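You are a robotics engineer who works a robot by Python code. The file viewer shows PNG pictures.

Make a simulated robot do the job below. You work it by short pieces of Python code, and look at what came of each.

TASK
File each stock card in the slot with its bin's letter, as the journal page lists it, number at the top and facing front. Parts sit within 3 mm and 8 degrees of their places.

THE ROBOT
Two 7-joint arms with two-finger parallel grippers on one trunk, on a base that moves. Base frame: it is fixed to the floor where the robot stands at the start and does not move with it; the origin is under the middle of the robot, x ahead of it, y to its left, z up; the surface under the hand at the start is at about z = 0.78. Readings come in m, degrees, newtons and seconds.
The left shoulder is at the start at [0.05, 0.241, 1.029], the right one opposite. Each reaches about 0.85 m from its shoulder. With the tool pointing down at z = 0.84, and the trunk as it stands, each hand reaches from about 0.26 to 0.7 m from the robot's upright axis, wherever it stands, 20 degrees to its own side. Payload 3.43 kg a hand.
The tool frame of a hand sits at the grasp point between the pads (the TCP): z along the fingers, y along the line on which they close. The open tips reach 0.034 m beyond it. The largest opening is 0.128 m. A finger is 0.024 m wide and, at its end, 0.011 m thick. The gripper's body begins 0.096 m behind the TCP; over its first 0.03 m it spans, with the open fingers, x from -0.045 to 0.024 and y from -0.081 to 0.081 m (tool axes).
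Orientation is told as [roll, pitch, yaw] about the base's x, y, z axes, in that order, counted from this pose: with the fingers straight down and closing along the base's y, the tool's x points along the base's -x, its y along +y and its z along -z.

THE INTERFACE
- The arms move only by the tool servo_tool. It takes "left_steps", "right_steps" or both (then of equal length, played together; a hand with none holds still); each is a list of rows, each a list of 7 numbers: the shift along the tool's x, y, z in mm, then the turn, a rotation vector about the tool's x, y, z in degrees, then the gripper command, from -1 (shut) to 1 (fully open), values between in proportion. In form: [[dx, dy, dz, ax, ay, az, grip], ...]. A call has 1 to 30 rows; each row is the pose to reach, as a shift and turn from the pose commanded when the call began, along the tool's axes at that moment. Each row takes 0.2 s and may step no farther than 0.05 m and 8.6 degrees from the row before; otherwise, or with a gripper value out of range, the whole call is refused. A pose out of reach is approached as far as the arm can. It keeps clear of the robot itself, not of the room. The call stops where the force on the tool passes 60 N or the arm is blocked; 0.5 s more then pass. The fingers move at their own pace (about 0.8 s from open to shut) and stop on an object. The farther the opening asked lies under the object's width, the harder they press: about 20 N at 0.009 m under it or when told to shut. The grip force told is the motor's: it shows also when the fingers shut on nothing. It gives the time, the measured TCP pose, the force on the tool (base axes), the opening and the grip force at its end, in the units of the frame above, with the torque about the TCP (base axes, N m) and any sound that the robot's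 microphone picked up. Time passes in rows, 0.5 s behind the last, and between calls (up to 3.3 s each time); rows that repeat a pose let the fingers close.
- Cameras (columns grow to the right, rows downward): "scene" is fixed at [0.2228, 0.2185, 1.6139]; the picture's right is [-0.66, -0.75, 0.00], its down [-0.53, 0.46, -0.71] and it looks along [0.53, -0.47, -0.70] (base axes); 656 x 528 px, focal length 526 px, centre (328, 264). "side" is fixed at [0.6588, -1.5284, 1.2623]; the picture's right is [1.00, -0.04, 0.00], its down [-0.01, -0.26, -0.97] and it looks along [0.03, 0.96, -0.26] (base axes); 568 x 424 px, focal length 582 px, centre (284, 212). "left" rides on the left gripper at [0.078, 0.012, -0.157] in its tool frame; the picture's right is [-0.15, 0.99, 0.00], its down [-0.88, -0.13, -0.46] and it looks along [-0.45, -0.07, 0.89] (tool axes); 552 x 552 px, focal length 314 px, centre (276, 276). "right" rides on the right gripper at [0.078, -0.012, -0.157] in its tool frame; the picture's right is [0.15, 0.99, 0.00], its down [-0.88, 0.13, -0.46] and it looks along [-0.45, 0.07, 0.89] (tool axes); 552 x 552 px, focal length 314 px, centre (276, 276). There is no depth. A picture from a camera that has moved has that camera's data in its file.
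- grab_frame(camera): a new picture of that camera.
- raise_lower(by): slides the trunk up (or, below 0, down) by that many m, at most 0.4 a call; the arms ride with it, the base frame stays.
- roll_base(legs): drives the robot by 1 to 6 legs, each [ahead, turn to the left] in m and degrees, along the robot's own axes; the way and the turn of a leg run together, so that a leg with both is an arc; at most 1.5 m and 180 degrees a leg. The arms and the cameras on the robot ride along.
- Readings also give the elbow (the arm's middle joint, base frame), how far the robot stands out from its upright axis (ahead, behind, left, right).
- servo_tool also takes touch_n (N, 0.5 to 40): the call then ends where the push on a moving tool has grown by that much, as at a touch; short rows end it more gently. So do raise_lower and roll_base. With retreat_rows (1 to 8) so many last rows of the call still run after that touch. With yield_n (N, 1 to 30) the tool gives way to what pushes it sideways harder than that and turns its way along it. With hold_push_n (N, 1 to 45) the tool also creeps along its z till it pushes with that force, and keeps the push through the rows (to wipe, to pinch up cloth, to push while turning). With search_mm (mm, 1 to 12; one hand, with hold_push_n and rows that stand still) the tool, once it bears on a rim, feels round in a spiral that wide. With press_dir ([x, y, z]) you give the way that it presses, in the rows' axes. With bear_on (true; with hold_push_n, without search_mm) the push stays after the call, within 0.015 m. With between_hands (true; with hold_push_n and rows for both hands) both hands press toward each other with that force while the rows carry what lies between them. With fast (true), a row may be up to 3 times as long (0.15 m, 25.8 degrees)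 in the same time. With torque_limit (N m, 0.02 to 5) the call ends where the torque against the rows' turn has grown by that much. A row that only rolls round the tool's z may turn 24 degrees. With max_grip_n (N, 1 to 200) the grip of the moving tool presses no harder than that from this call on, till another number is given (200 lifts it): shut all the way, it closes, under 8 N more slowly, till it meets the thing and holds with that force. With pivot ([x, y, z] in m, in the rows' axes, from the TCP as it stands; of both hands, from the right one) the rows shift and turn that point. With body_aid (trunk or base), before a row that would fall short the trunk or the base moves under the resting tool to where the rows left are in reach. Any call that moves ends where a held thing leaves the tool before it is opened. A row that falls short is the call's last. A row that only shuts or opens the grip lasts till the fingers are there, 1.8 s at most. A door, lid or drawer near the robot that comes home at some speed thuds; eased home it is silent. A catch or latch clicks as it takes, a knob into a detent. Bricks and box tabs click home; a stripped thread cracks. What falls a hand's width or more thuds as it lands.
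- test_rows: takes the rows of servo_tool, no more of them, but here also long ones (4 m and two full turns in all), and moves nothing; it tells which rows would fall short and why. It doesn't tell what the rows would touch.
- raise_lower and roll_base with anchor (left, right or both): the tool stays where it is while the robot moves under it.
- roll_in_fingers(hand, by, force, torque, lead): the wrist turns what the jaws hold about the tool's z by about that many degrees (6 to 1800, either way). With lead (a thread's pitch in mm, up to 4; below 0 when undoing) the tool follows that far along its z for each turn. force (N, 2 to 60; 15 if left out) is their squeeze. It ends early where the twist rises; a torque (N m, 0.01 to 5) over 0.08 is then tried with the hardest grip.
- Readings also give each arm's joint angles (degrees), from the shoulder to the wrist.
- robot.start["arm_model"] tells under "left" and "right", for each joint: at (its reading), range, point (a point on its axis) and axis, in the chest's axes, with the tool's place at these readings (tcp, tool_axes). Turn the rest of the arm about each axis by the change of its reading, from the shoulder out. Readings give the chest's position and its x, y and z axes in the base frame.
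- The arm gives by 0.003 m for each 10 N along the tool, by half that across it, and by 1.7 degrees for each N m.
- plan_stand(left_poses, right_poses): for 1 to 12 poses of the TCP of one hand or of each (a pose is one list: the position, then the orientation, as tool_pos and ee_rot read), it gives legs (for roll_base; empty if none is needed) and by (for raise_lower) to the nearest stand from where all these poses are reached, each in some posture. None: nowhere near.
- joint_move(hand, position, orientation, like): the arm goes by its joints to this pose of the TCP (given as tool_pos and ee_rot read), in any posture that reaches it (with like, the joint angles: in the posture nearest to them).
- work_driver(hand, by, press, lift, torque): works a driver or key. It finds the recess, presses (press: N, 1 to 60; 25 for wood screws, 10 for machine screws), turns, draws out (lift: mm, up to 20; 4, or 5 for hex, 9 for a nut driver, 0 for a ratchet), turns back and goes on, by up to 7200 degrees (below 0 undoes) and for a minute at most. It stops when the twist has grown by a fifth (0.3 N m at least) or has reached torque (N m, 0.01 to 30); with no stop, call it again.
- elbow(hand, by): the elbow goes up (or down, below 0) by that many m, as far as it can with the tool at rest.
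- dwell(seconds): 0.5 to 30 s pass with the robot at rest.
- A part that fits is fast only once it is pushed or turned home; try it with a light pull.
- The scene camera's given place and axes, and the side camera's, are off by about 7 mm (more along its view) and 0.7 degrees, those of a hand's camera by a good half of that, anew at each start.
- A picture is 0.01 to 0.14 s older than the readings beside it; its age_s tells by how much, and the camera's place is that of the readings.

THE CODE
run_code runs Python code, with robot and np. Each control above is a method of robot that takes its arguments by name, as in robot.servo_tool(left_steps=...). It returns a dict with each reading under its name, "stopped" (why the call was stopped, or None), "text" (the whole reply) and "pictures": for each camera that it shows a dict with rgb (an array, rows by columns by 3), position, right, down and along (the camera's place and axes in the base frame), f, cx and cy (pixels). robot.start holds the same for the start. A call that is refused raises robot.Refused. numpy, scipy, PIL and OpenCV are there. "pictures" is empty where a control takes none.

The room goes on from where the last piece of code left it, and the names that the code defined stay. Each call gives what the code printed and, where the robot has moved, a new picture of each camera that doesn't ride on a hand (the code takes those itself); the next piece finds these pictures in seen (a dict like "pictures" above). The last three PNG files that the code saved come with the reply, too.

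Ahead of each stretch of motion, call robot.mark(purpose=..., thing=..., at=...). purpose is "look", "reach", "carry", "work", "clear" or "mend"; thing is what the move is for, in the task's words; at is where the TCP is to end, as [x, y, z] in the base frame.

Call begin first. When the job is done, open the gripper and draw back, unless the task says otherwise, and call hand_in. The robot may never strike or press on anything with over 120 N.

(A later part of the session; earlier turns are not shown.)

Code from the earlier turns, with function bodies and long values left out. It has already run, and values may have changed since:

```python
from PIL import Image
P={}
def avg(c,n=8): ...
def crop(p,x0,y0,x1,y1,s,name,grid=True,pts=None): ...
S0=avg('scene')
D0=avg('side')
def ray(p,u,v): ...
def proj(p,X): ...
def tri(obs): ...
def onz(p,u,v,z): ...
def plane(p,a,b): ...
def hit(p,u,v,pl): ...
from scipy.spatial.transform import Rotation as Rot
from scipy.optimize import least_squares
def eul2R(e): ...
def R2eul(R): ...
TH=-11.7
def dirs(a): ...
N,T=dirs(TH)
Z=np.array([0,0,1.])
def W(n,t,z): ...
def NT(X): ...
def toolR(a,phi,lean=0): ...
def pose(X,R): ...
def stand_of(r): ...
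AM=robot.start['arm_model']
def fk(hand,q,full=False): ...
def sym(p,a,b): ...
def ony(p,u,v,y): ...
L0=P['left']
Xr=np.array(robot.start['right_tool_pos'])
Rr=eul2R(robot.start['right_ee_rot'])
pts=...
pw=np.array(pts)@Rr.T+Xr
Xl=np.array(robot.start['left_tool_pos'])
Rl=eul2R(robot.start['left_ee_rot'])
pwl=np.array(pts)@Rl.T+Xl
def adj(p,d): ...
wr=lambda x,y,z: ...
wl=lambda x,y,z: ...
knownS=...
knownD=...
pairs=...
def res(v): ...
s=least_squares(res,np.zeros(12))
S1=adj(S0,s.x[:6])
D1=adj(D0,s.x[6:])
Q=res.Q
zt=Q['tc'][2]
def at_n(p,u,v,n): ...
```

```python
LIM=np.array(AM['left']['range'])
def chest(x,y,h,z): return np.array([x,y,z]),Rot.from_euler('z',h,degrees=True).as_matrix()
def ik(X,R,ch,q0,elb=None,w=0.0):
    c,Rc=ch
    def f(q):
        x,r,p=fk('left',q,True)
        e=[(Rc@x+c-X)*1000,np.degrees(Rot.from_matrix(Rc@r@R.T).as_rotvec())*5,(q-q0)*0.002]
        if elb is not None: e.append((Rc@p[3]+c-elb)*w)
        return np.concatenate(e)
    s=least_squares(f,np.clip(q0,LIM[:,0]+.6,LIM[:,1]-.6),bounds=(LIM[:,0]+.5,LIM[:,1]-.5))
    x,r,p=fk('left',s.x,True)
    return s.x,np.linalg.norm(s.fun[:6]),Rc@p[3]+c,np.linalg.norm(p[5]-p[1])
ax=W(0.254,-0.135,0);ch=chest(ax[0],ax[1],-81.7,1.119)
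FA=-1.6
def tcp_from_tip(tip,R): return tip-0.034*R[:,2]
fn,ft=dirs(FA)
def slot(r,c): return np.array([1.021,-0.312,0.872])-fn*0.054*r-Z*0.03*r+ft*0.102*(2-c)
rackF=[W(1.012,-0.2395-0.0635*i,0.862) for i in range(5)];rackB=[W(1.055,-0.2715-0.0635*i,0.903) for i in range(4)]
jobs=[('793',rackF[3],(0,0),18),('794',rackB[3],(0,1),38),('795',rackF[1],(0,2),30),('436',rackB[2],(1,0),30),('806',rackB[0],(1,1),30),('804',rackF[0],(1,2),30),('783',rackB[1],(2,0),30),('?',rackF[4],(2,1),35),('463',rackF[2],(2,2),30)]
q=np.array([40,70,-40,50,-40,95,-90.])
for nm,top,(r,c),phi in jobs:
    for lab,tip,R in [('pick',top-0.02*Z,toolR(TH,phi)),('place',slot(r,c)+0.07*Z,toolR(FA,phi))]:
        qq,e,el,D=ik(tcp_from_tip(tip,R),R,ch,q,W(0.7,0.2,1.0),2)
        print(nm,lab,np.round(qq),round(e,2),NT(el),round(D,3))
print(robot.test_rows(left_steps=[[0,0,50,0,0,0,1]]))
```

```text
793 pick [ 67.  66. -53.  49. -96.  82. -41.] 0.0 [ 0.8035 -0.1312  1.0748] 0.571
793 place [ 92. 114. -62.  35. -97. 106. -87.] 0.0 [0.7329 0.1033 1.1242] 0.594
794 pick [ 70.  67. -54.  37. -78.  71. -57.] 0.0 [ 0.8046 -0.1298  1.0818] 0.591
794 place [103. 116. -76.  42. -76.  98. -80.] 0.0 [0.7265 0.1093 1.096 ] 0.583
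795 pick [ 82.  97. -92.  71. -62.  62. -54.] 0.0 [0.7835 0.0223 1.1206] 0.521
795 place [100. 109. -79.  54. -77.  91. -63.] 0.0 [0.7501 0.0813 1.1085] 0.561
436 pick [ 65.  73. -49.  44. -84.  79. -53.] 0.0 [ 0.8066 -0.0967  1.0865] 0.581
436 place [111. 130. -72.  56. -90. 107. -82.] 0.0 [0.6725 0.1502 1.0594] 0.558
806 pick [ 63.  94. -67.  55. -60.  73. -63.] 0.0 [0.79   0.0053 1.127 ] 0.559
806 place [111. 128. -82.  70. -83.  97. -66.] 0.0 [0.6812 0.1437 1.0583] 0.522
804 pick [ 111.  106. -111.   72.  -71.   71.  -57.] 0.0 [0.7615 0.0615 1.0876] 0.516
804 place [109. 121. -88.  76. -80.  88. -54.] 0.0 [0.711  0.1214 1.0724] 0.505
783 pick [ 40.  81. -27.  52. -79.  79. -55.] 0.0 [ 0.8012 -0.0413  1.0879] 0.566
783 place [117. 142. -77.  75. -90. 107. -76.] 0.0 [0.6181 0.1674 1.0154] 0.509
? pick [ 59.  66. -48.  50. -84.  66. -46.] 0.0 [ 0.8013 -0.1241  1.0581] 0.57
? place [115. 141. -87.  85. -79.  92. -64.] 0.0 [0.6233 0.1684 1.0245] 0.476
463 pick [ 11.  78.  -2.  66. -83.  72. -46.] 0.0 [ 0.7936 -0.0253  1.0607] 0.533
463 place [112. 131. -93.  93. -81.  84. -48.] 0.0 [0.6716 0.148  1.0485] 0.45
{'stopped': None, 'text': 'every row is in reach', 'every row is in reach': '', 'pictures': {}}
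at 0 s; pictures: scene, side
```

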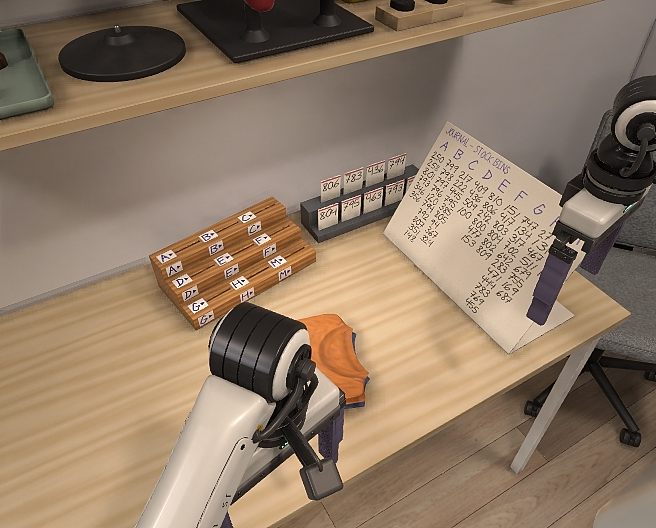

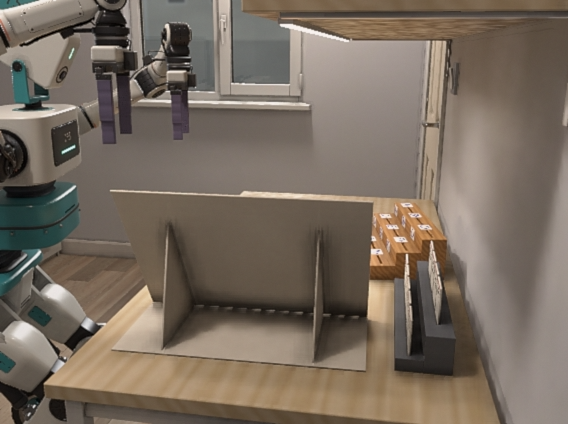

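```python
robot.mark(purpose='reach',thing='stock cards',at=[0.39,-0.59,1.157])
r=robot.raise_lower(by=0.09);print(r['stopped'])
r=robot.roll_base(legs=[[0.3135,-80.0]]);print(r['text'])
last=r
L1=robot.grab_frame(camera='left')['pictures']['left']
Image.fromarray(L1['rgb']).resize((1104,1104),Image.LANCZOS).save('l.png')
```

```text
None
t: 5.8
left_tool_pos: [0.3618, -0.6013, 1.1573]
left_ee_rot: [0.0, -0.1, -82.8]
left_wrist_force: [0.0, -0.6, 0.2]
left_wrist_torque: [0.0, 0.02, -0.02]
left_finger_gap: 0.1278
left_gripper_force: 0.0
left_joint angles: [117.2, 21.7, -77.0, 81.0, -66.4, 115.2, -112.4]
left_elbow: [0.5856, -0.4561, 1.2563]
right_tool_pos: [-0.0917, -0.5955, 1.2155]
right_ee_rot: [-0.1, 0.1, -82.8]
right_wrist_force: [0.8, -0.6, 0.1]
right_wrist_torque: [-0.01, 0.02, -0.01]
right_finger_gap: 0.128
right_gripper_force: 0.0
right_joint angles: [-10.5, 134.6, 38.1, 86.2, -44.7, 109.5, -155.9]
right_elbow: [-0.2243, -0.3501, 1.3393]
trunk travel left (down, up): [-0.29, 0.111]
robot x, y, heading: [0.2127, -0.1883, -83.1]
stands out: [0.474, 0.28, 0.405, 0.526]
chest position: [0.2122, -0.1871, 1.1194]
chest axes: [[0.1252, -0.9921, 0.0002], [0.9921, 0.1252, 0.0001], [-0.0001, 0.0002, 1.0]]
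cut short: leg 1
at 6 s; pictures: scene, side, l.png
```

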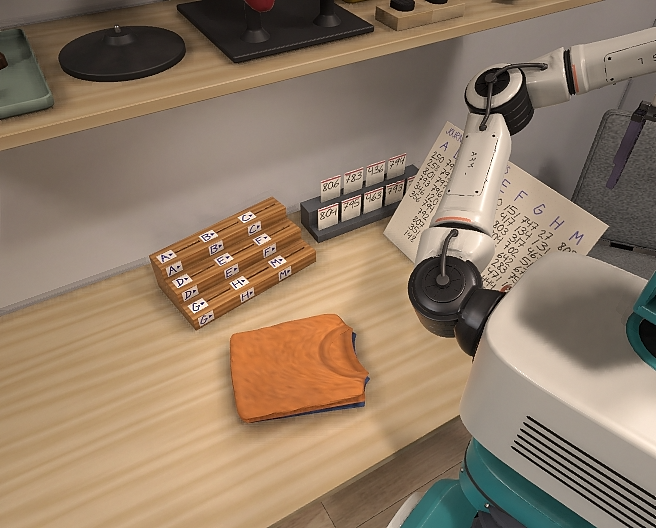

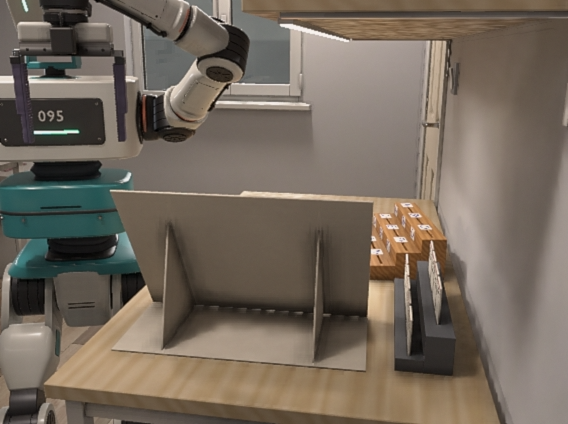

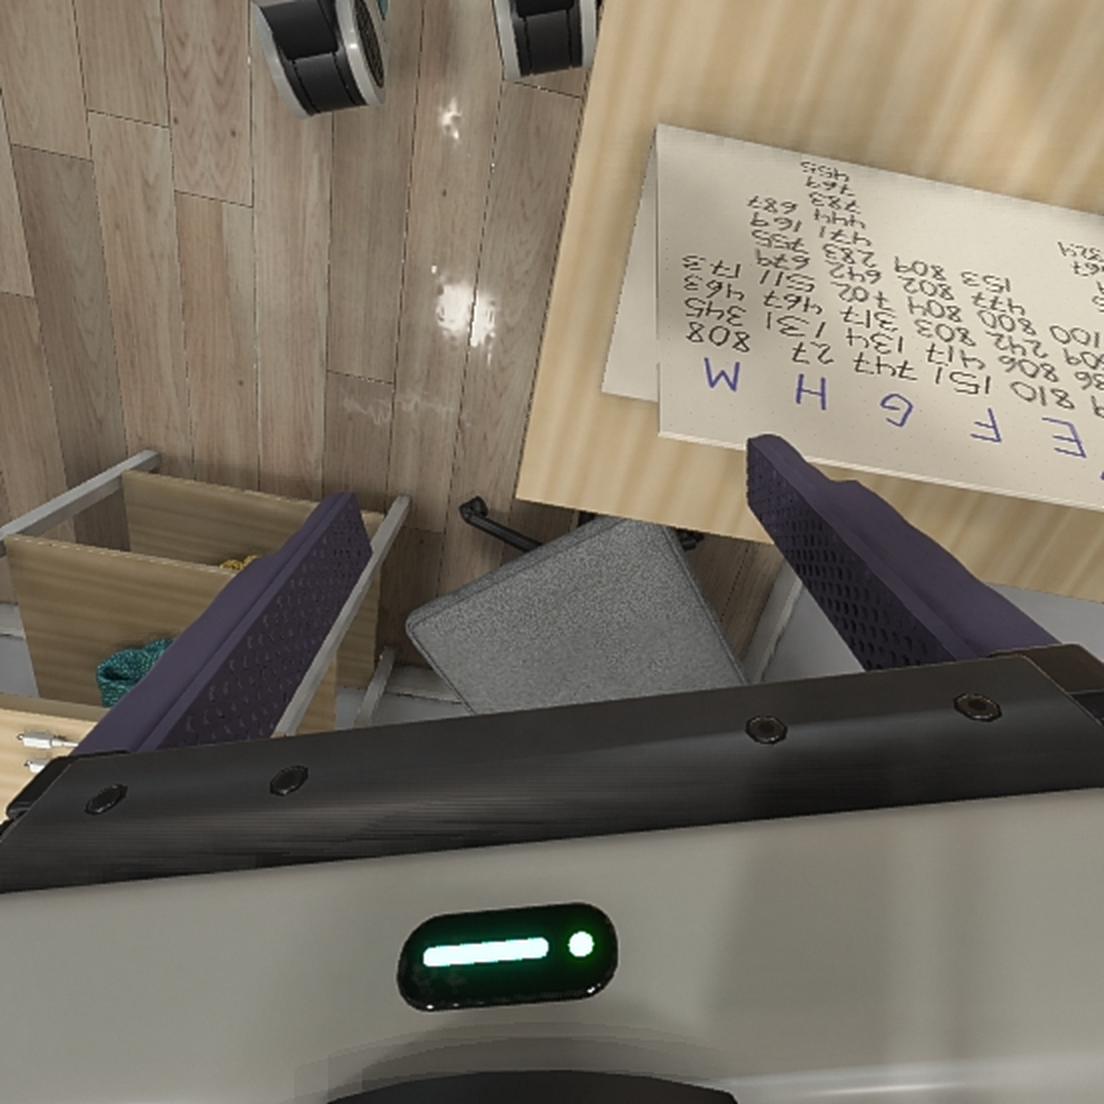

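```python
print({k:v for k,v in last.items() if k not in('pictures','text')})
S2=avg('scene',4);D2=avg('side',4)
a=np.abs(S2['rgb']-S0['rgb']).max(2)
Image.fromarray(np.clip(a*4,0,255).astype(np.uint8)).resize((1312,1056)).save('a.png')
crop(S2,330,380,560,528,6,'b.png')
crop(D2,0,160,200,424,5,'c.png')
print(NT(np.array([0.2122,-0.1871,0])))
# wall foot from the hand camera
for uv in [(374,342),(388,292)]: print(NT(onz(L1,*uv,0)))
```

```text
{'stopped': None, 't': 5.8, 'left_tool_pos': [0.3618, -0.6013, 1.1573], 'left_ee_rot': [0.0, -0.1, -82.8], 'left_wrist_force': [0.0, -0.6, 0.2], 'left_wrist_torque': [0.0, 0.02, -0.02], 'left_finger_gap': 0.1278, 'left_gripper_force': 0.0, 'left_joint angles': [117.2, 21.7, -77.0, 81.0, -66.4, 115.2, -112.4], 'left_elbow': [0.5856, -0.4561, 1.2563], 'right_tool_pos': [-0.0917, -0.5955, 1.2155], 'right_ee_rot': [-0.1, 0.1, -82.8], 'right_wrist_force': [0.8, -0.6, 0.1], 'right_wrist_torque': [-0.01, 0.02, -0.01], 'right_finger_gap': 0.128, 'right_gripper_force': 0.0, 'right_joint angles': [-10.5, 134.6, 38.1, 86.2, -44.7, 109.5, -155.9], 'right_elbow': [-0.2243, -0.3501, 1.3393], 'trunk travel left (down, up)': [-0.29, 0.111], 'robot x, y, heading': [0.2127, -0.1883, -83.1], 'stands out': [0.474, 0.28, 0.405, 0.526], 'chest position': [0.2122, -0.1871, 1.1194], 'chest axes': [[0.1252, -0.9921, 0.0002], [0.9921, 0.1252, 0.0001], [-0.0001, 0.0002, 1.0]], 'cut short': 'leg 1'}
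scene noise 1.082834688406431
side noise 1.0829357770558492
[ 0.2457 -0.1402  0.    ]
[ 1.1653 -1.3917  0.    ]
[ 1.134  -1.0883  0.    ]
at 6 s; pictures: a.png, b.png, c.png
```

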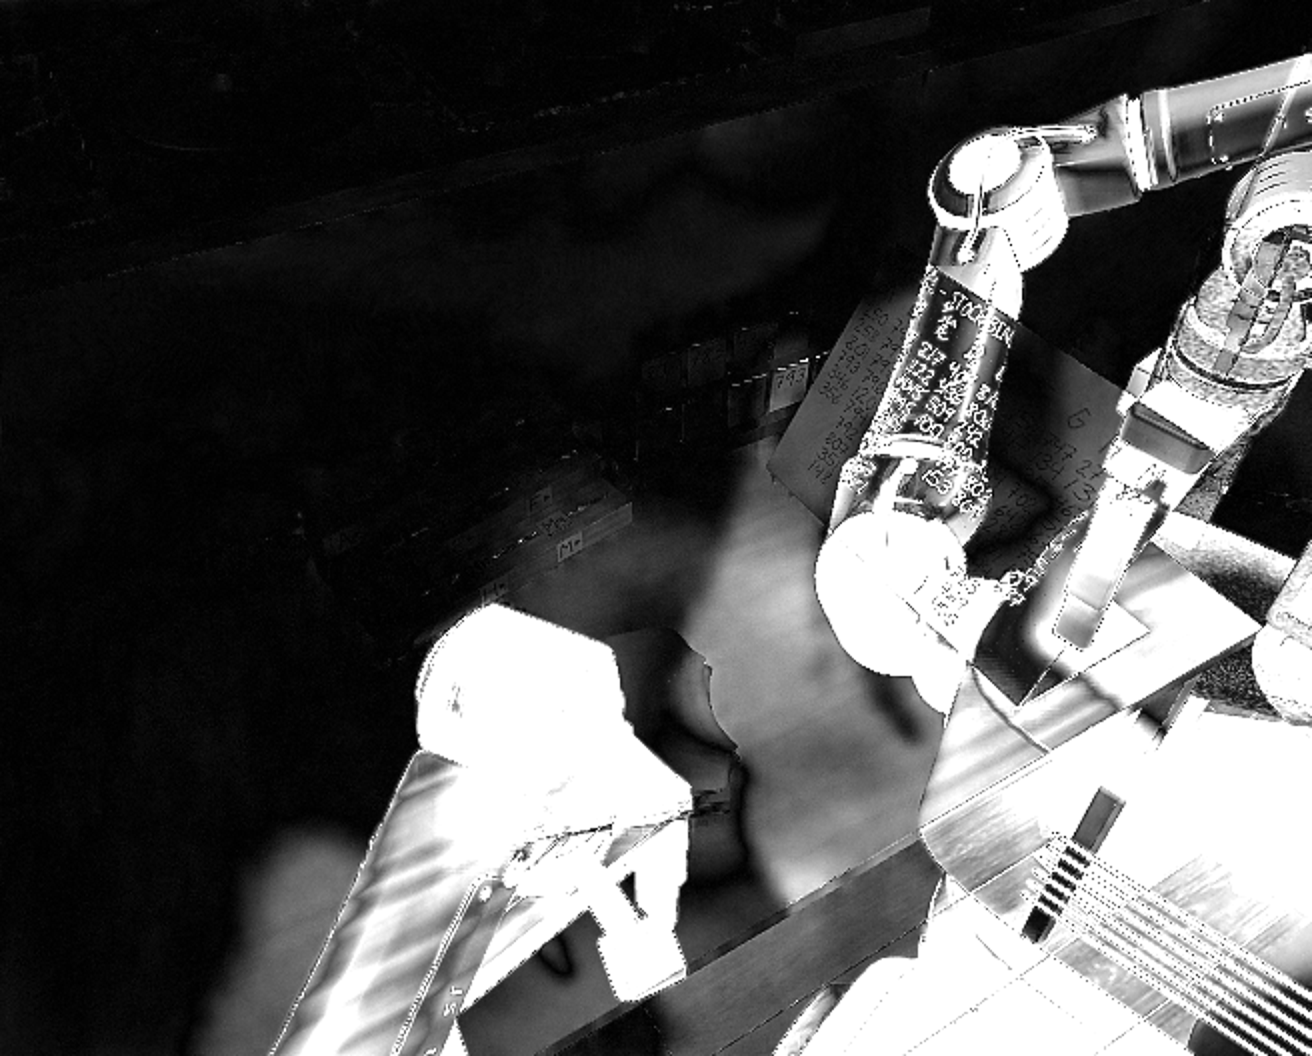

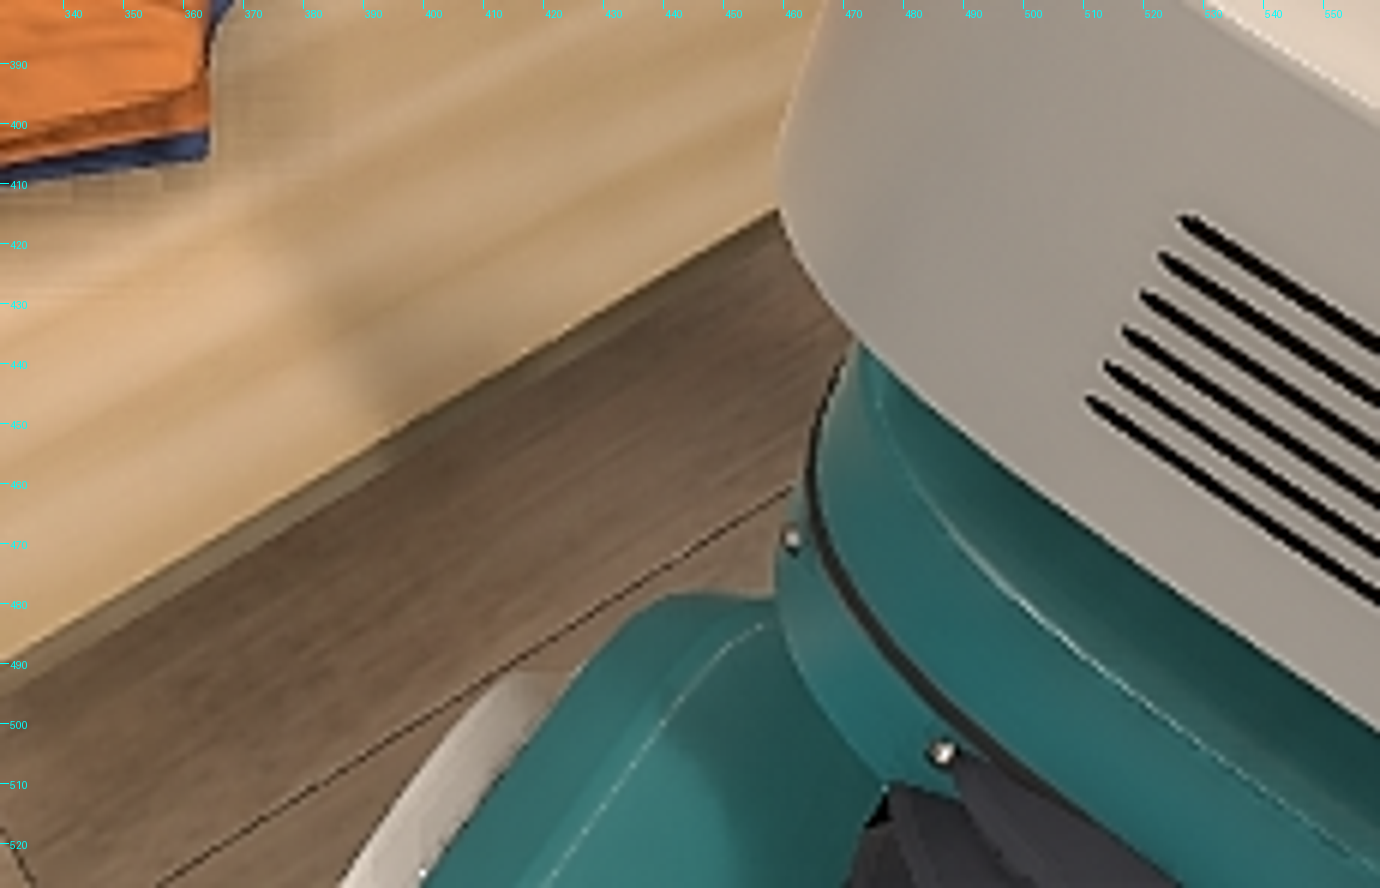

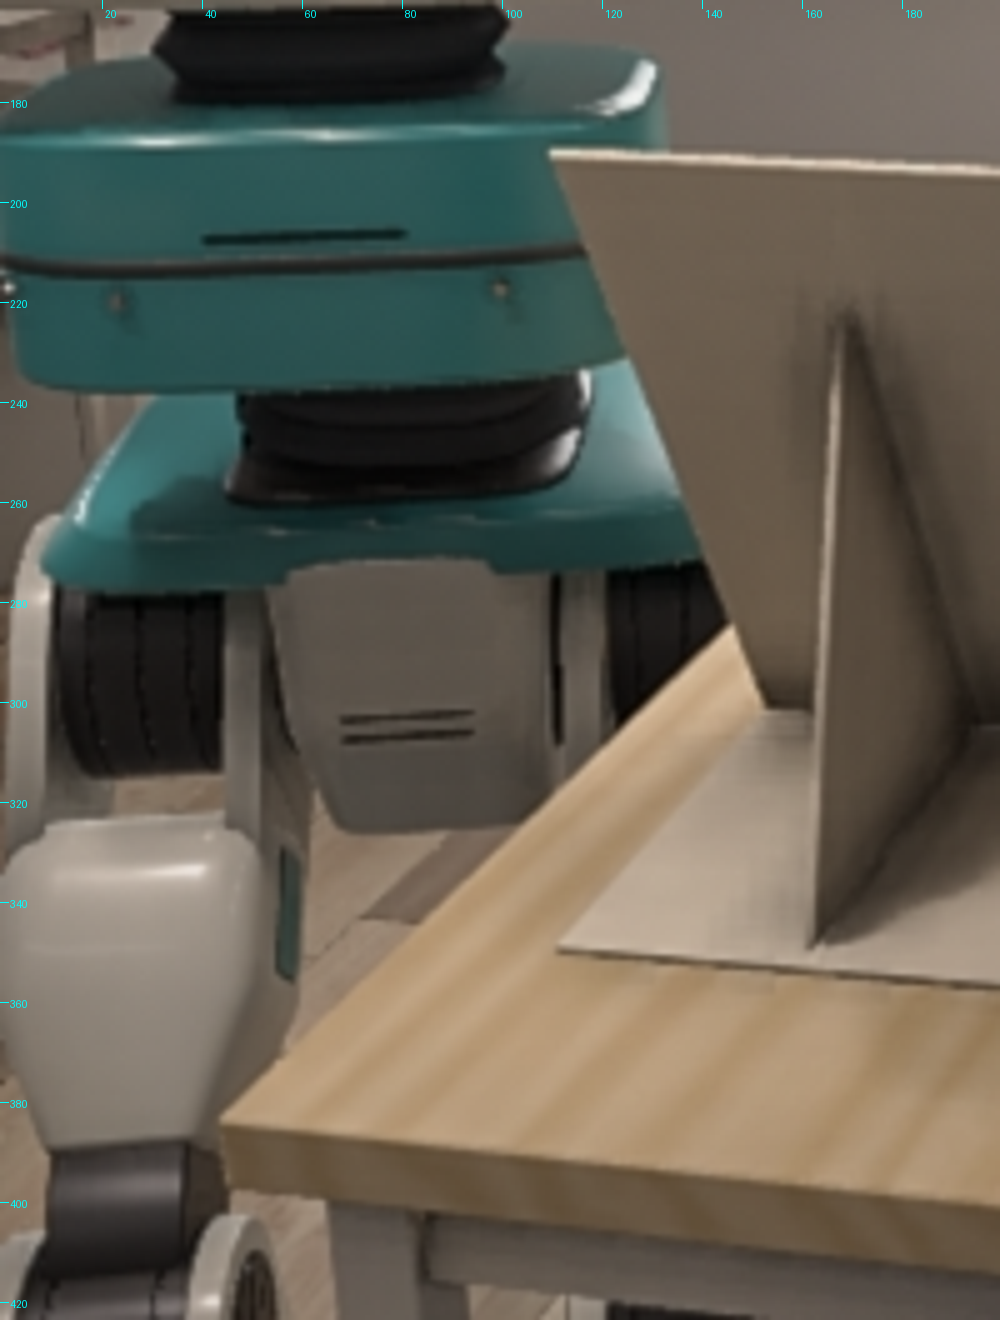

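```python
from scipy.spatial.transform import Slerp
from scipy.interpolate import CubicSpline, PchipInterpolator
cur={'X':np.array(last['left_tool_pos']),'R':eul2R(last['left_ee_rot']),'g':1.0}
def getch(r): return np.array(r['chest position']),np.array(r['chest axes']).T
def gcmd(gap): return float(np.clip(gap/0.064-1,-1,1))
def path(way,step=0.035,ang=7.0,ease=True,start=None,nmin=1):
    """way: list of (X,R,g); smooth curve from the commanded pose through them"""
    st=start or cur
    Xs=np.array([st['X']]+[w[0] for w in way]);Rs=Rot.from_matrix([st['R']]+[w[1] for w in way]);gs=[st['g']]+[w[2] for w in way]
    d=np.maximum(np.linalg.norm(np.diff(Xs,axis=0),axis=1)/step,np.degrees((Rs[1:]*Rs[:-1].inv()).magnitude())/ang)
    s=np.r_[0,np.cumsum(np.maximum(d,1e-3))]
    fx=PchipInterpolator(s,Xs);fr=Slerp(s,Rs)
    n=max(nmin,int(np.ceil(s[-1]*(1.2 if ease else 1))))
    u=np.arange(1,n+1)/n
    if ease and n>3:
        v=np.minimum(1,np.minimum(np.arange(n)+1,np.arange(n)[::-1]+0.7)/2.2);u=np.cumsum(v)/v.sum()
    ss=np.clip(u*s[-1],0,s[-1])
    return [(fx(a),fr(a).as_matrix(),float(np.interp(a,s,gs))) for a in ss]
def rows_of(ps,st=None):
    st=st or cur
    return [[float(v) for v in list(st['R'].T@(X-st['X'])*1000)+list(np.degrees(Rot.from_matrix(st['R'].T@R).as_rotvec()))+[g]] for X,R,g in ps]
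def sim(ps,q,ch,show=2):
    for i,(X,R,g) in enumerate(ps):
        q,e,el,D=ik(X,R,ch,np.array(q))
        if i%show==0 or i==len(ps)-1: print(i,NT(X),np.round(q),round(e,1),'elb',NT(el),'wr',NT(X-0.236*R[:,2]),round(D,3))
    return q
ch=getch(last)
print(NT(ch[1]@np.array([.05,.2411,0])+ch[0]))
way=[(W(0.56,-0.41,1.10),eul2R([0,0,-52]),0.8),(W(0.65,-0.325,0.985),eul2R([0,0,-14]),0.5),(W(0.80,-0.30,0.955),eul2R([0,0,22]),0.3)]
ps=path(way);print(len(ps))
q=sim(ps,last['left_joint angles'],ch,1)
print(robot.test_rows(left_steps=rows_of(ps))['text'])
```

```text
[ 0.49   -0.1094  1.1194]
18
0 [ 0.4845 -0.5041  1.1533] [ 117.   25.  -78.   85.  -65.  114. -109.] 0.0 elb [ 0.6777 -0.3152  1.257 ] wr [ 0.4844 -0.5037  1.3893] 0.478
1 [ 0.5008 -0.4821  1.1442] [ 117.   30.  -78.   91.  -64.  114. -102.] 0.0 elb [ 0.6997 -0.2968  1.2514] wr [ 0.5007 -0.4818  1.3802] 0.455
2 [ 0.5184 -0.4591  1.1329] [117.  36. -78.  98. -62. 113. -95.] 0.0 elb [ 0.7211 -0.2753  1.2442] wr [ 0.5183 -0.459   1.3689] 0.43
3 [ 0.5356 -0.4378  1.1204] [117.  41. -79. 104. -61. 112. -88.] 0.0 elb [ 0.7398 -0.2529  1.2358] wr [ 0.5355 -0.4377  1.3564] 0.407
4 [ 0.5523 -0.4184  1.1068] [117.  47. -80. 109. -61. 111. -83.] 0.0 elb [ 0.7556 -0.23    1.2263] wr [ 0.5523 -0.4184  1.3428] 0.386
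5 [ 0.5682 -0.4007  1.0914] [117.  52. -81. 114. -61. 110. -77.] 0.0 elb [ 0.7689 -0.2069  1.2154] wr [ 0.5682 -0.4007  1.3274] 0.366
6 [ 0.5823 -0.3828  1.0713] [116.  58. -82. 119. -62. 109. -72.] 0.0 elb [ 0.7804 -0.1825  1.2022] wr [ 0.5823 -0.3828  1.3073] 0.344
7 [ 0.5955 -0.3653  1.0485] [115.  63. -83. 124. -64. 107. -68.] 0.0 elb [ 0.7894 -0.1569  1.1875] wr [ 0.5955 -0.3653  1.2845] 0.322
8 [ 0.6089 -0.3495  1.0254] [113.  69. -85. 128. -66. 106. -64.] 0.0 elb [ 0.7953 -0.1309  1.1727] wr [ 0.6089 -0.3495  1.2614] 0.303
9 [ 0.6238 -0.3365  1.0049] [112.  74. -86. 131. -69. 104. -61.] 0.0 elb [ 0.7981 -0.1055  1.159 ] wr [ 0.6238 -0.3365  1.2409] 0.29
10 [ 0.6412 -0.3274  0.9895] [110.  79. -88. 132. -72. 104. -59.] 0.0 elb [ 0.7982 -0.083   1.148 ] wr [ 0.6412 -0.3274  1.2255] 0.286
11 [ 0.6621 -0.3225  0.9804] [109.  82. -89. 131. -74. 104. -57.] 0.0 elb [ 0.7968 -0.0647  1.1399] wr [ 0.6621 -0.3225  1.2164] 0.291
12 [ 0.6853 -0.3178  0.9726] [108.  86. -90. 129. -77. 104. -57.] 0.0 elb [ 0.7942 -0.0479  1.133 ] wr [ 0.6853 -0.3178  1.2086] 0.299
13 [ 0.7106 -0.313   0.9658] [108.  89. -90. 126. -79. 104. -56.] 0.0 elb [ 0.791  -0.033   1.1273] wr [ 0.7106 -0.313   1.2018] 0.311
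14 [ 0.7378 -0.3083  0.9602] [107.  91. -91. 123. -81. 104. -56.] 0.0 elb [ 0.7878 -0.021   1.123 ] wr [ 0.7378 -0.3083  1.1962] 0.327
15 [ 0.7667 -0.304   0.9565] [106.  93. -91. 119. -83. 104. -56.] 0.0 elb [ 0.7853 -0.0128  1.1201] wr [ 0.7667 -0.304   1.1925] 0.346
16 [ 0.7901 -0.3011  0.9551] [106.  94. -92. 115. -85. 104. -56.] 0.0 elb [ 0.7841 -0.0092  1.1189] wr [ 0.7901 -0.3011  1.1911] 0.363
17 [ 0.8   -0.3    0.955] [106.  94. -92. 113. -85. 104. -56.] 0.0 elb [ 0.7839 -0.0086  1.1187] wr [ 0.8   -0.3    1.191] 0.371
every row is in reach
at 6 s; pictures: scene, side
```

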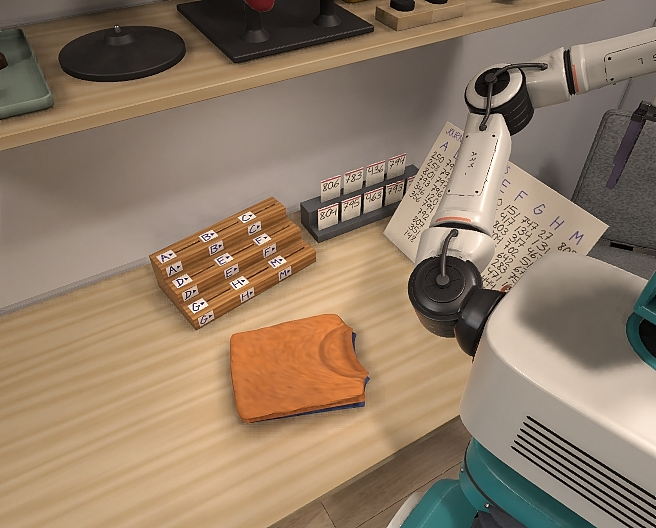

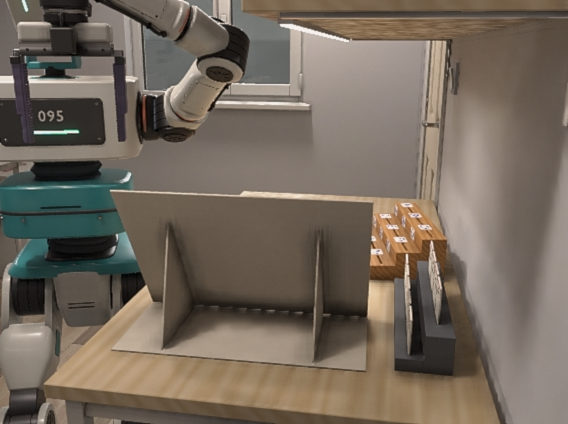

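```python
LOG=[]
def go(ps,**kw):
    global last
    rows=rows_of(ps)
    r=robot.servo_tool(left_steps=rows,**kw);last=r
    if r['stopped'] is None:
        cur.update(X=np.array(ps[-1][0]),R=ps[-1][1],g=ps[-1][2])
    else:
        cur.update(X=np.array(r['left_tool_pos']),R=eul2R(r['left_ee_rot']),g=ps[-1][2])
    Xm=np.array(r['left_tool_pos']);Rm=eul2R(r['left_ee_rot'])
    extra={k:v for k,v in r.items() if k not in robot.start}
    print('t',r['t'],'stop',r['stopped'],'NT',NT(Xm),'err mm',np.round(NT(Xm-ps[-1][0])*1000,1),'deg',np.round(NT(np.degrees(Rot.from_matrix(Rm@ps[-1][1].T).as_rotvec())),2),'F',np.round(NT(np.array(r['left_wrist_force'])),1),'gap',r['left_finger_gap'],r['left_gripper_force'])
    print('   q',r['left_joint angles'],'elb',NT(np.array(r['left_elbow'])),'chest',r['chest position'],extra)
    return r
PIC={}
def snap(name,n=3):
    fr=[robot.grab_frame(camera='left')['pictures']['left'] for _ in range(n)]
    p=dict(fr[-1]);p['rgb']=np.mean([f['rgb'].astype(float) for f in fr],0);p['X']=np.array(last['left_tool_pos']);p['R']=eul2R(last['left_ee_rot']);p['gap']=last['left_finger_gap'];PIC[name]=p
    Image.fromarray(p['rgb'].astype(np.uint8)).crop((0,0,552,420)).resize((1380,1050),Image.BICUBIC).save('l.png')
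    return p
way=[(W(0.56,-0.41,1.10),eul2R([0,0,-52]),0.8),(W(0.65,-0.325,0.985),eul2R([0,0,-14]),0.5),(W(0.85,-0.29,0.96),eul2R([0,0,34]),0.1)]
ps=path(way)
robot.mark(purpose='reach',thing='stock card 793',at=list(map(float,way[-1][0])))
go(ps);snap('v1');
```

```text
t 10.4 stop None NT [ 0.8503 -0.2897  0.9603] err mm [0.3 0.3 0.3] deg [-0.35  0.07  0.  ] F [-0.3 -1.7  0.2] gap 0.0713 0.1
   q [116.9, 94.3, -100.8, 103.1, -88.0, 105.9, -54.0] elb [ 0.7823 -0.0074  1.1106] chest [0.2124, -0.1873, 1.1192] {"left joints allow a turn about the tool's z of": [110.0, -220.0]}
at 10 s; pictures: scene, side, l.png
```

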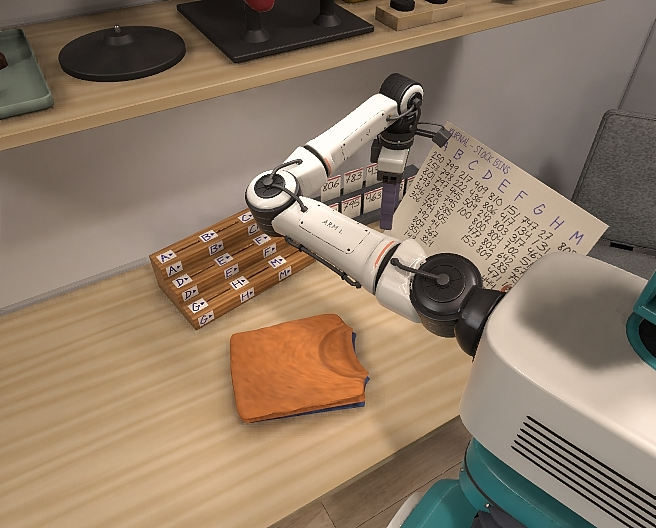

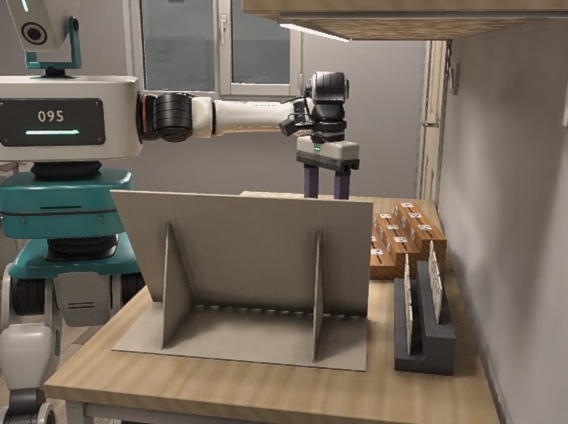

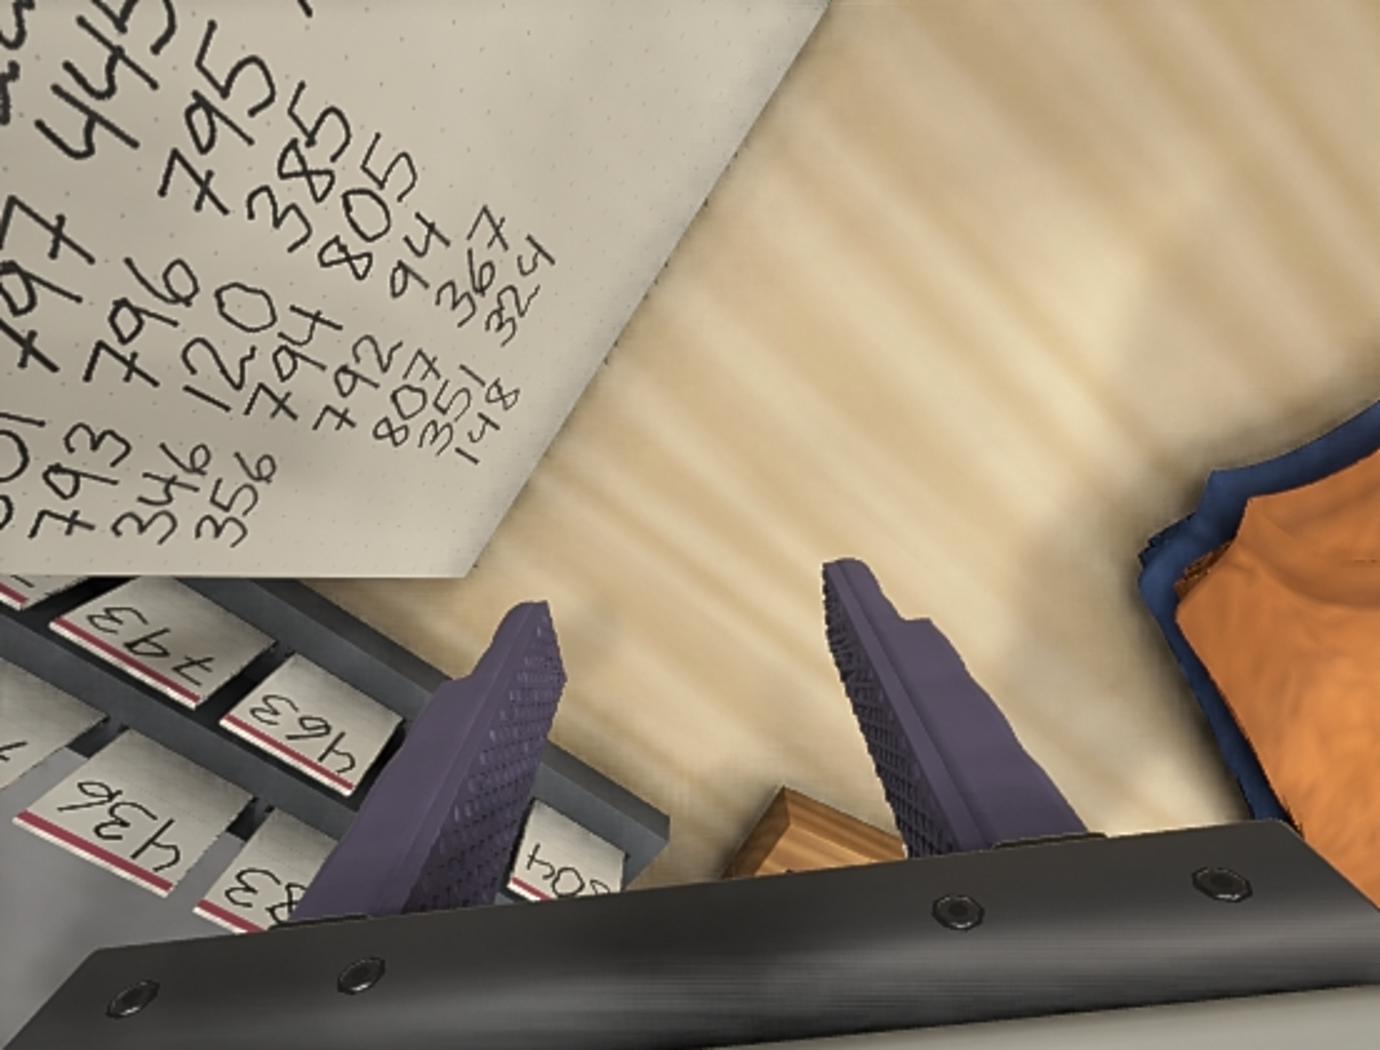

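```python
v1=PIC['v1']
def u2(x,y,s=2.5): return (x/s-0.5,y/s-0.5)
for nm,uv,z in [('793TR',u2(50,630),.862),('793TL',u2(197,707),.862),('463TR',u2(220,722),.862),('463TL',u2(350,795),.862),('436TR',u2(13,823),.903),('436TL',u2(166,896),.903),('804TR',u2(506,890),.862),('rffL',u2(668,817),.801),('jbf',u2(466,576),.781),('file front R',u2(783,788),.812)]:
    print(nm,NT(onz(v1,*uv,z)))
jobs=[('793',rackF[3],(0,0),12),('794',rackB[3],(0,1),36),('795',rackF[1],(0,2),30),('436',rackB[2],(1,0),27),('806',rackB[0],(1,1),25),('804',rackF[0],(1,2),25),('783',rackB[1],(2,0),20),('?',rackF[4],(2,1),35),('463',rackF[2],(2,2),25)]
for nm,top,(r_,c),phi in jobs:
    Rp=toolR(TH,phi);Rq=toolR(FA,phi)
    ps=[(tcp_from_tip(W(0.98,-0.33,0.95),Rp),Rp,0),(tcp_from_tip(top+0.06*Z,Rp),Rp,0),(tcp_from_tip(top-0.02*Z,Rp),Rp,0),(tcp_from_tip(top+0.06*Z,Rp),Rp,0),(tcp_from_tip(slot(r_,c)+0.085*Z,Rq),Rq,0),(tcp_from_tip(slot(r_,c)+0.04*Z,Rq),Rq,0)]
    print(nm,robot.test_rows(left_steps=rows_of(ps))['text'])
```

```text
793TR [ 1.009  -0.4515  0.862 ]
793TL [ 1.0074 -0.3988  0.862 ]
463TR [ 1.0084 -0.3896  0.862 ]
463TL [ 1.009  -0.3364  0.862 ]
436TR [ 1.0523 -0.4211  0.903 ]
436TL [ 1.0521 -0.3688  0.903 ]
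804TR [ 1.0132 -0.2631  0.862 ]
rffL [ 0.9789 -0.2064  0.801 ]
jbf [ 0.9398 -0.3481  0.781 ]
file front R [ 0.9267 -0.1781  0.812 ]
793 every row is in reach
794 every row is in reach
795 every row is in reach
436 every row is in reach
806 every row is in reach
804 every row is in reach
783 every row is in reach
? every row is in reach
463 every row is in reach
at 10 s; pictures: scene, side
```

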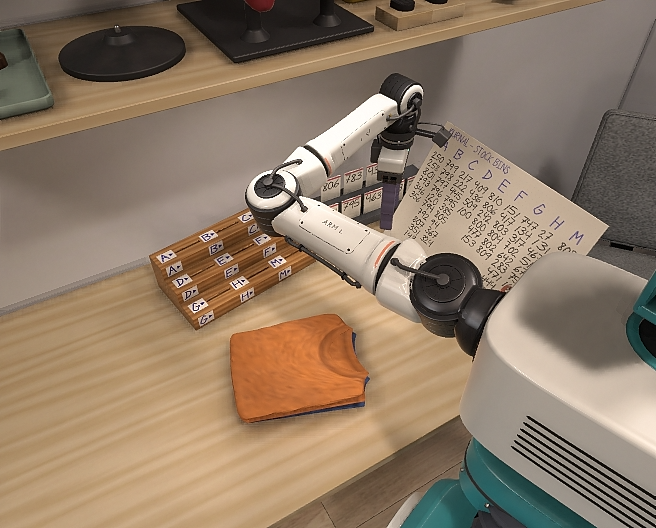

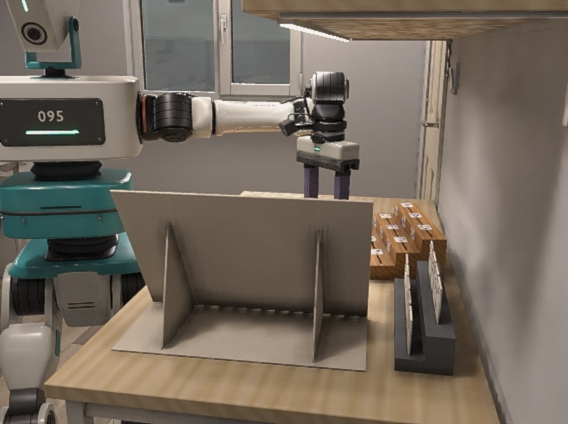

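```python
phi=12
Rp=toolR(TH,phi)
Xh=tcp_from_tip(W(1.010,-0.427,0.890),Rp)
Rmid=Slerp([0,1],Rot.from_matrix([cur['R'],Rp]))(0.68).as_matrix()
ps=path([(W(0.965,-0.375,0.952),Rmid,gcmd(0.036)),(Xh,Rp,gcmd(0.026))])
sim(ps,last['left_joint angles'],getch(last),3)
robot.mark(purpose='reach',thing='stock card 793',at=list(map(float,Xh)))
go(ps);snap('v2');
```

```text
0 [ 0.8631 -0.2982  0.9599] [ 116.   93. -101.  100.  -88.  104.  -53.] 0.0 elb [ 0.7862 -0.0151  1.1179] wr [ 0.8644 -0.2948  1.1959] 0.424
3 [ 0.9403 -0.354   0.9552] [ 113.   81. -104.   75.  -85.   94.  -47.] 0.0 elb [ 0.7978 -0.0709  1.1403] wr [ 0.9452 -0.3283  1.1898] 0.51
6 [ 1.0035 -0.4128  0.929 ] [ 103.   67. -104.   47.  -78.   84.  -42.] 0.0 elb [ 0.7974 -0.1483  1.1461] wr [ 1.0044 -0.366   1.1603] 0.576
7 [ 1.01   -0.4199  0.9233] [ 101.   65. -103.   43.  -77.   83.  -42.] 0.0 elb [ 0.7958 -0.16    1.1442] wr [ 1.01   -0.3709  1.1541] 0.583
t 12.8 stop None NT [ 1.0088 -0.4193  0.9237] err mm [-1.2  0.6  0.4] deg [-0.   -0.1  -0.08] F [ 0.1 -0.3  0.2] gap 0.0303 0.0
   q [100.2, 65.9, -101.3, 44.2, -77.9, 82.5, -41.4] elb [ 0.7986 -0.1537  1.1438] chest [0.2125, -0.1867, 1.1237] {"left joints allow a turn about the tool's z of": [130.0, -210.0]}
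at 13 s; pictures: scene, side, l.png
```

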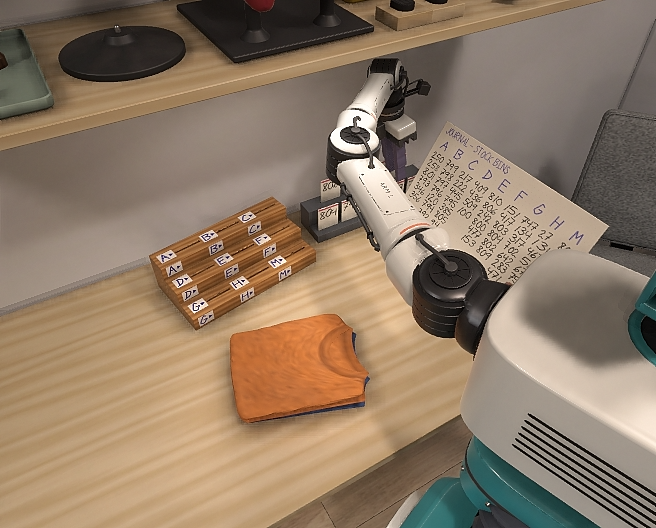

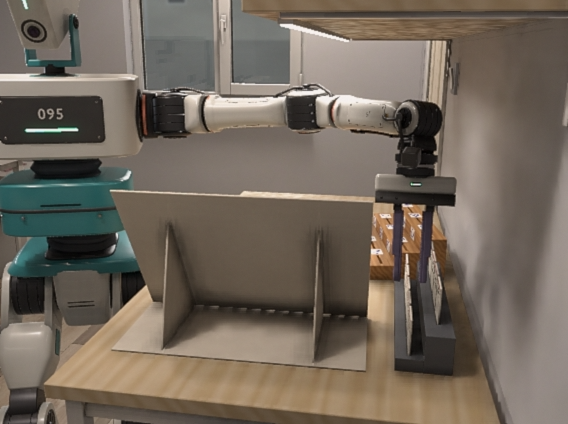

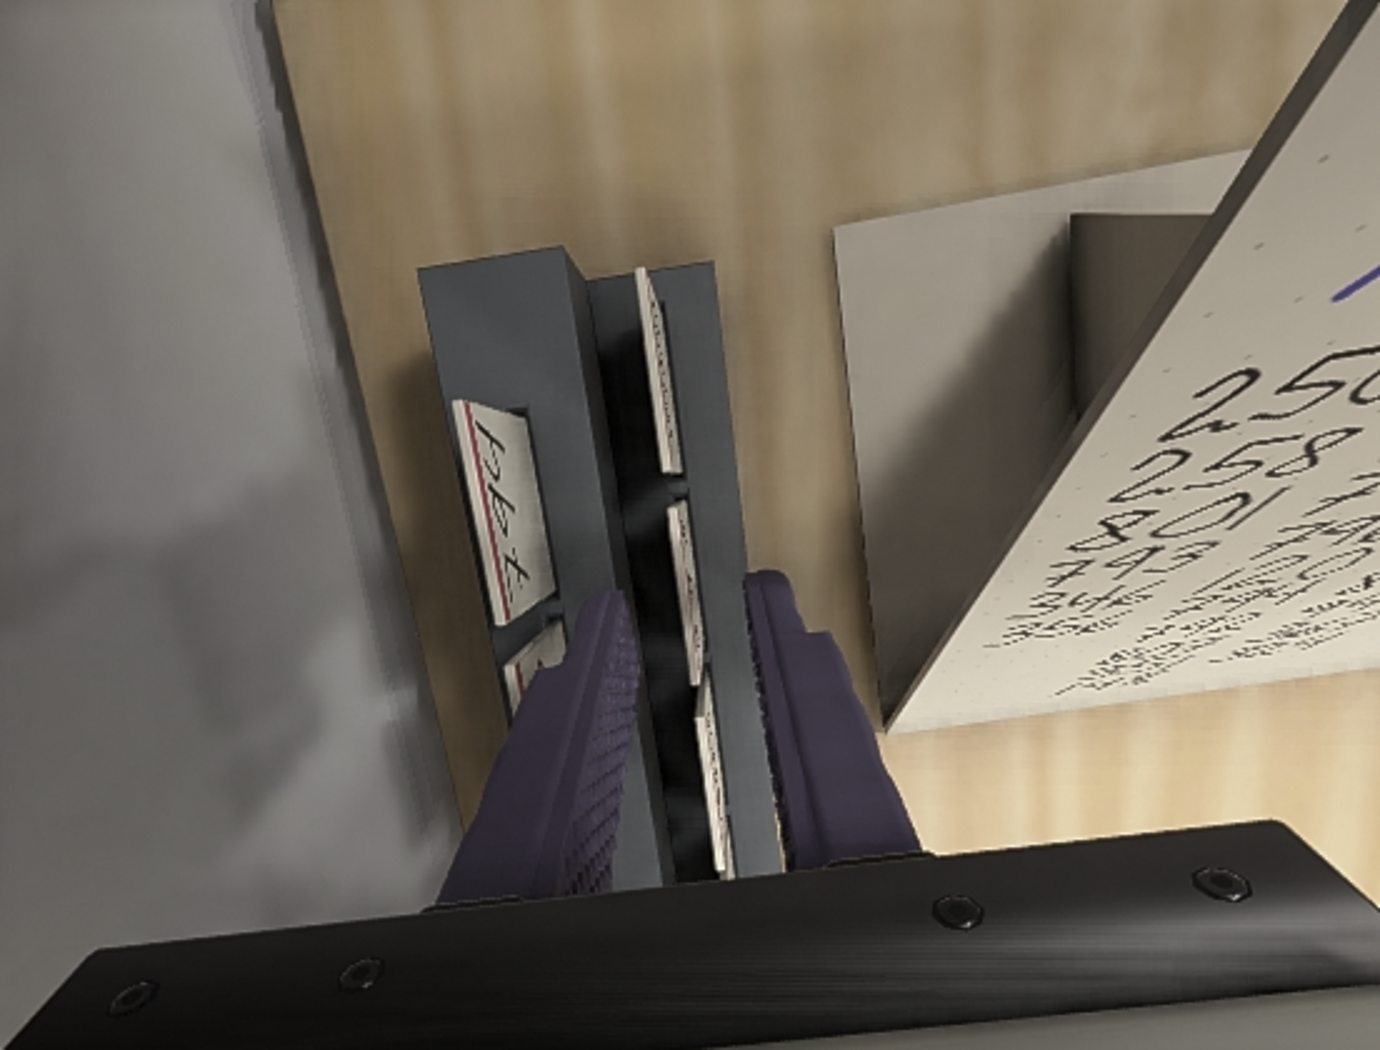

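```python
v2=PIC['v2']
def gam(p,g=0.6):
    q=dict(p);q['rgb']=255*(np.clip(np.array(p['rgb'],float),0,255)/255)**g;return q
crop(gam(v2),170,90,340,370,6,'a.png')
crop(gam(v1),170,210,400,380,7,'b.png')
L0['X']=Xl;L0['R']=Rl
crop(gam(L0),130,200,450,350,5,'c.png')
```

```text
at 13 s; pictures: a.png, b.png, c.png
```

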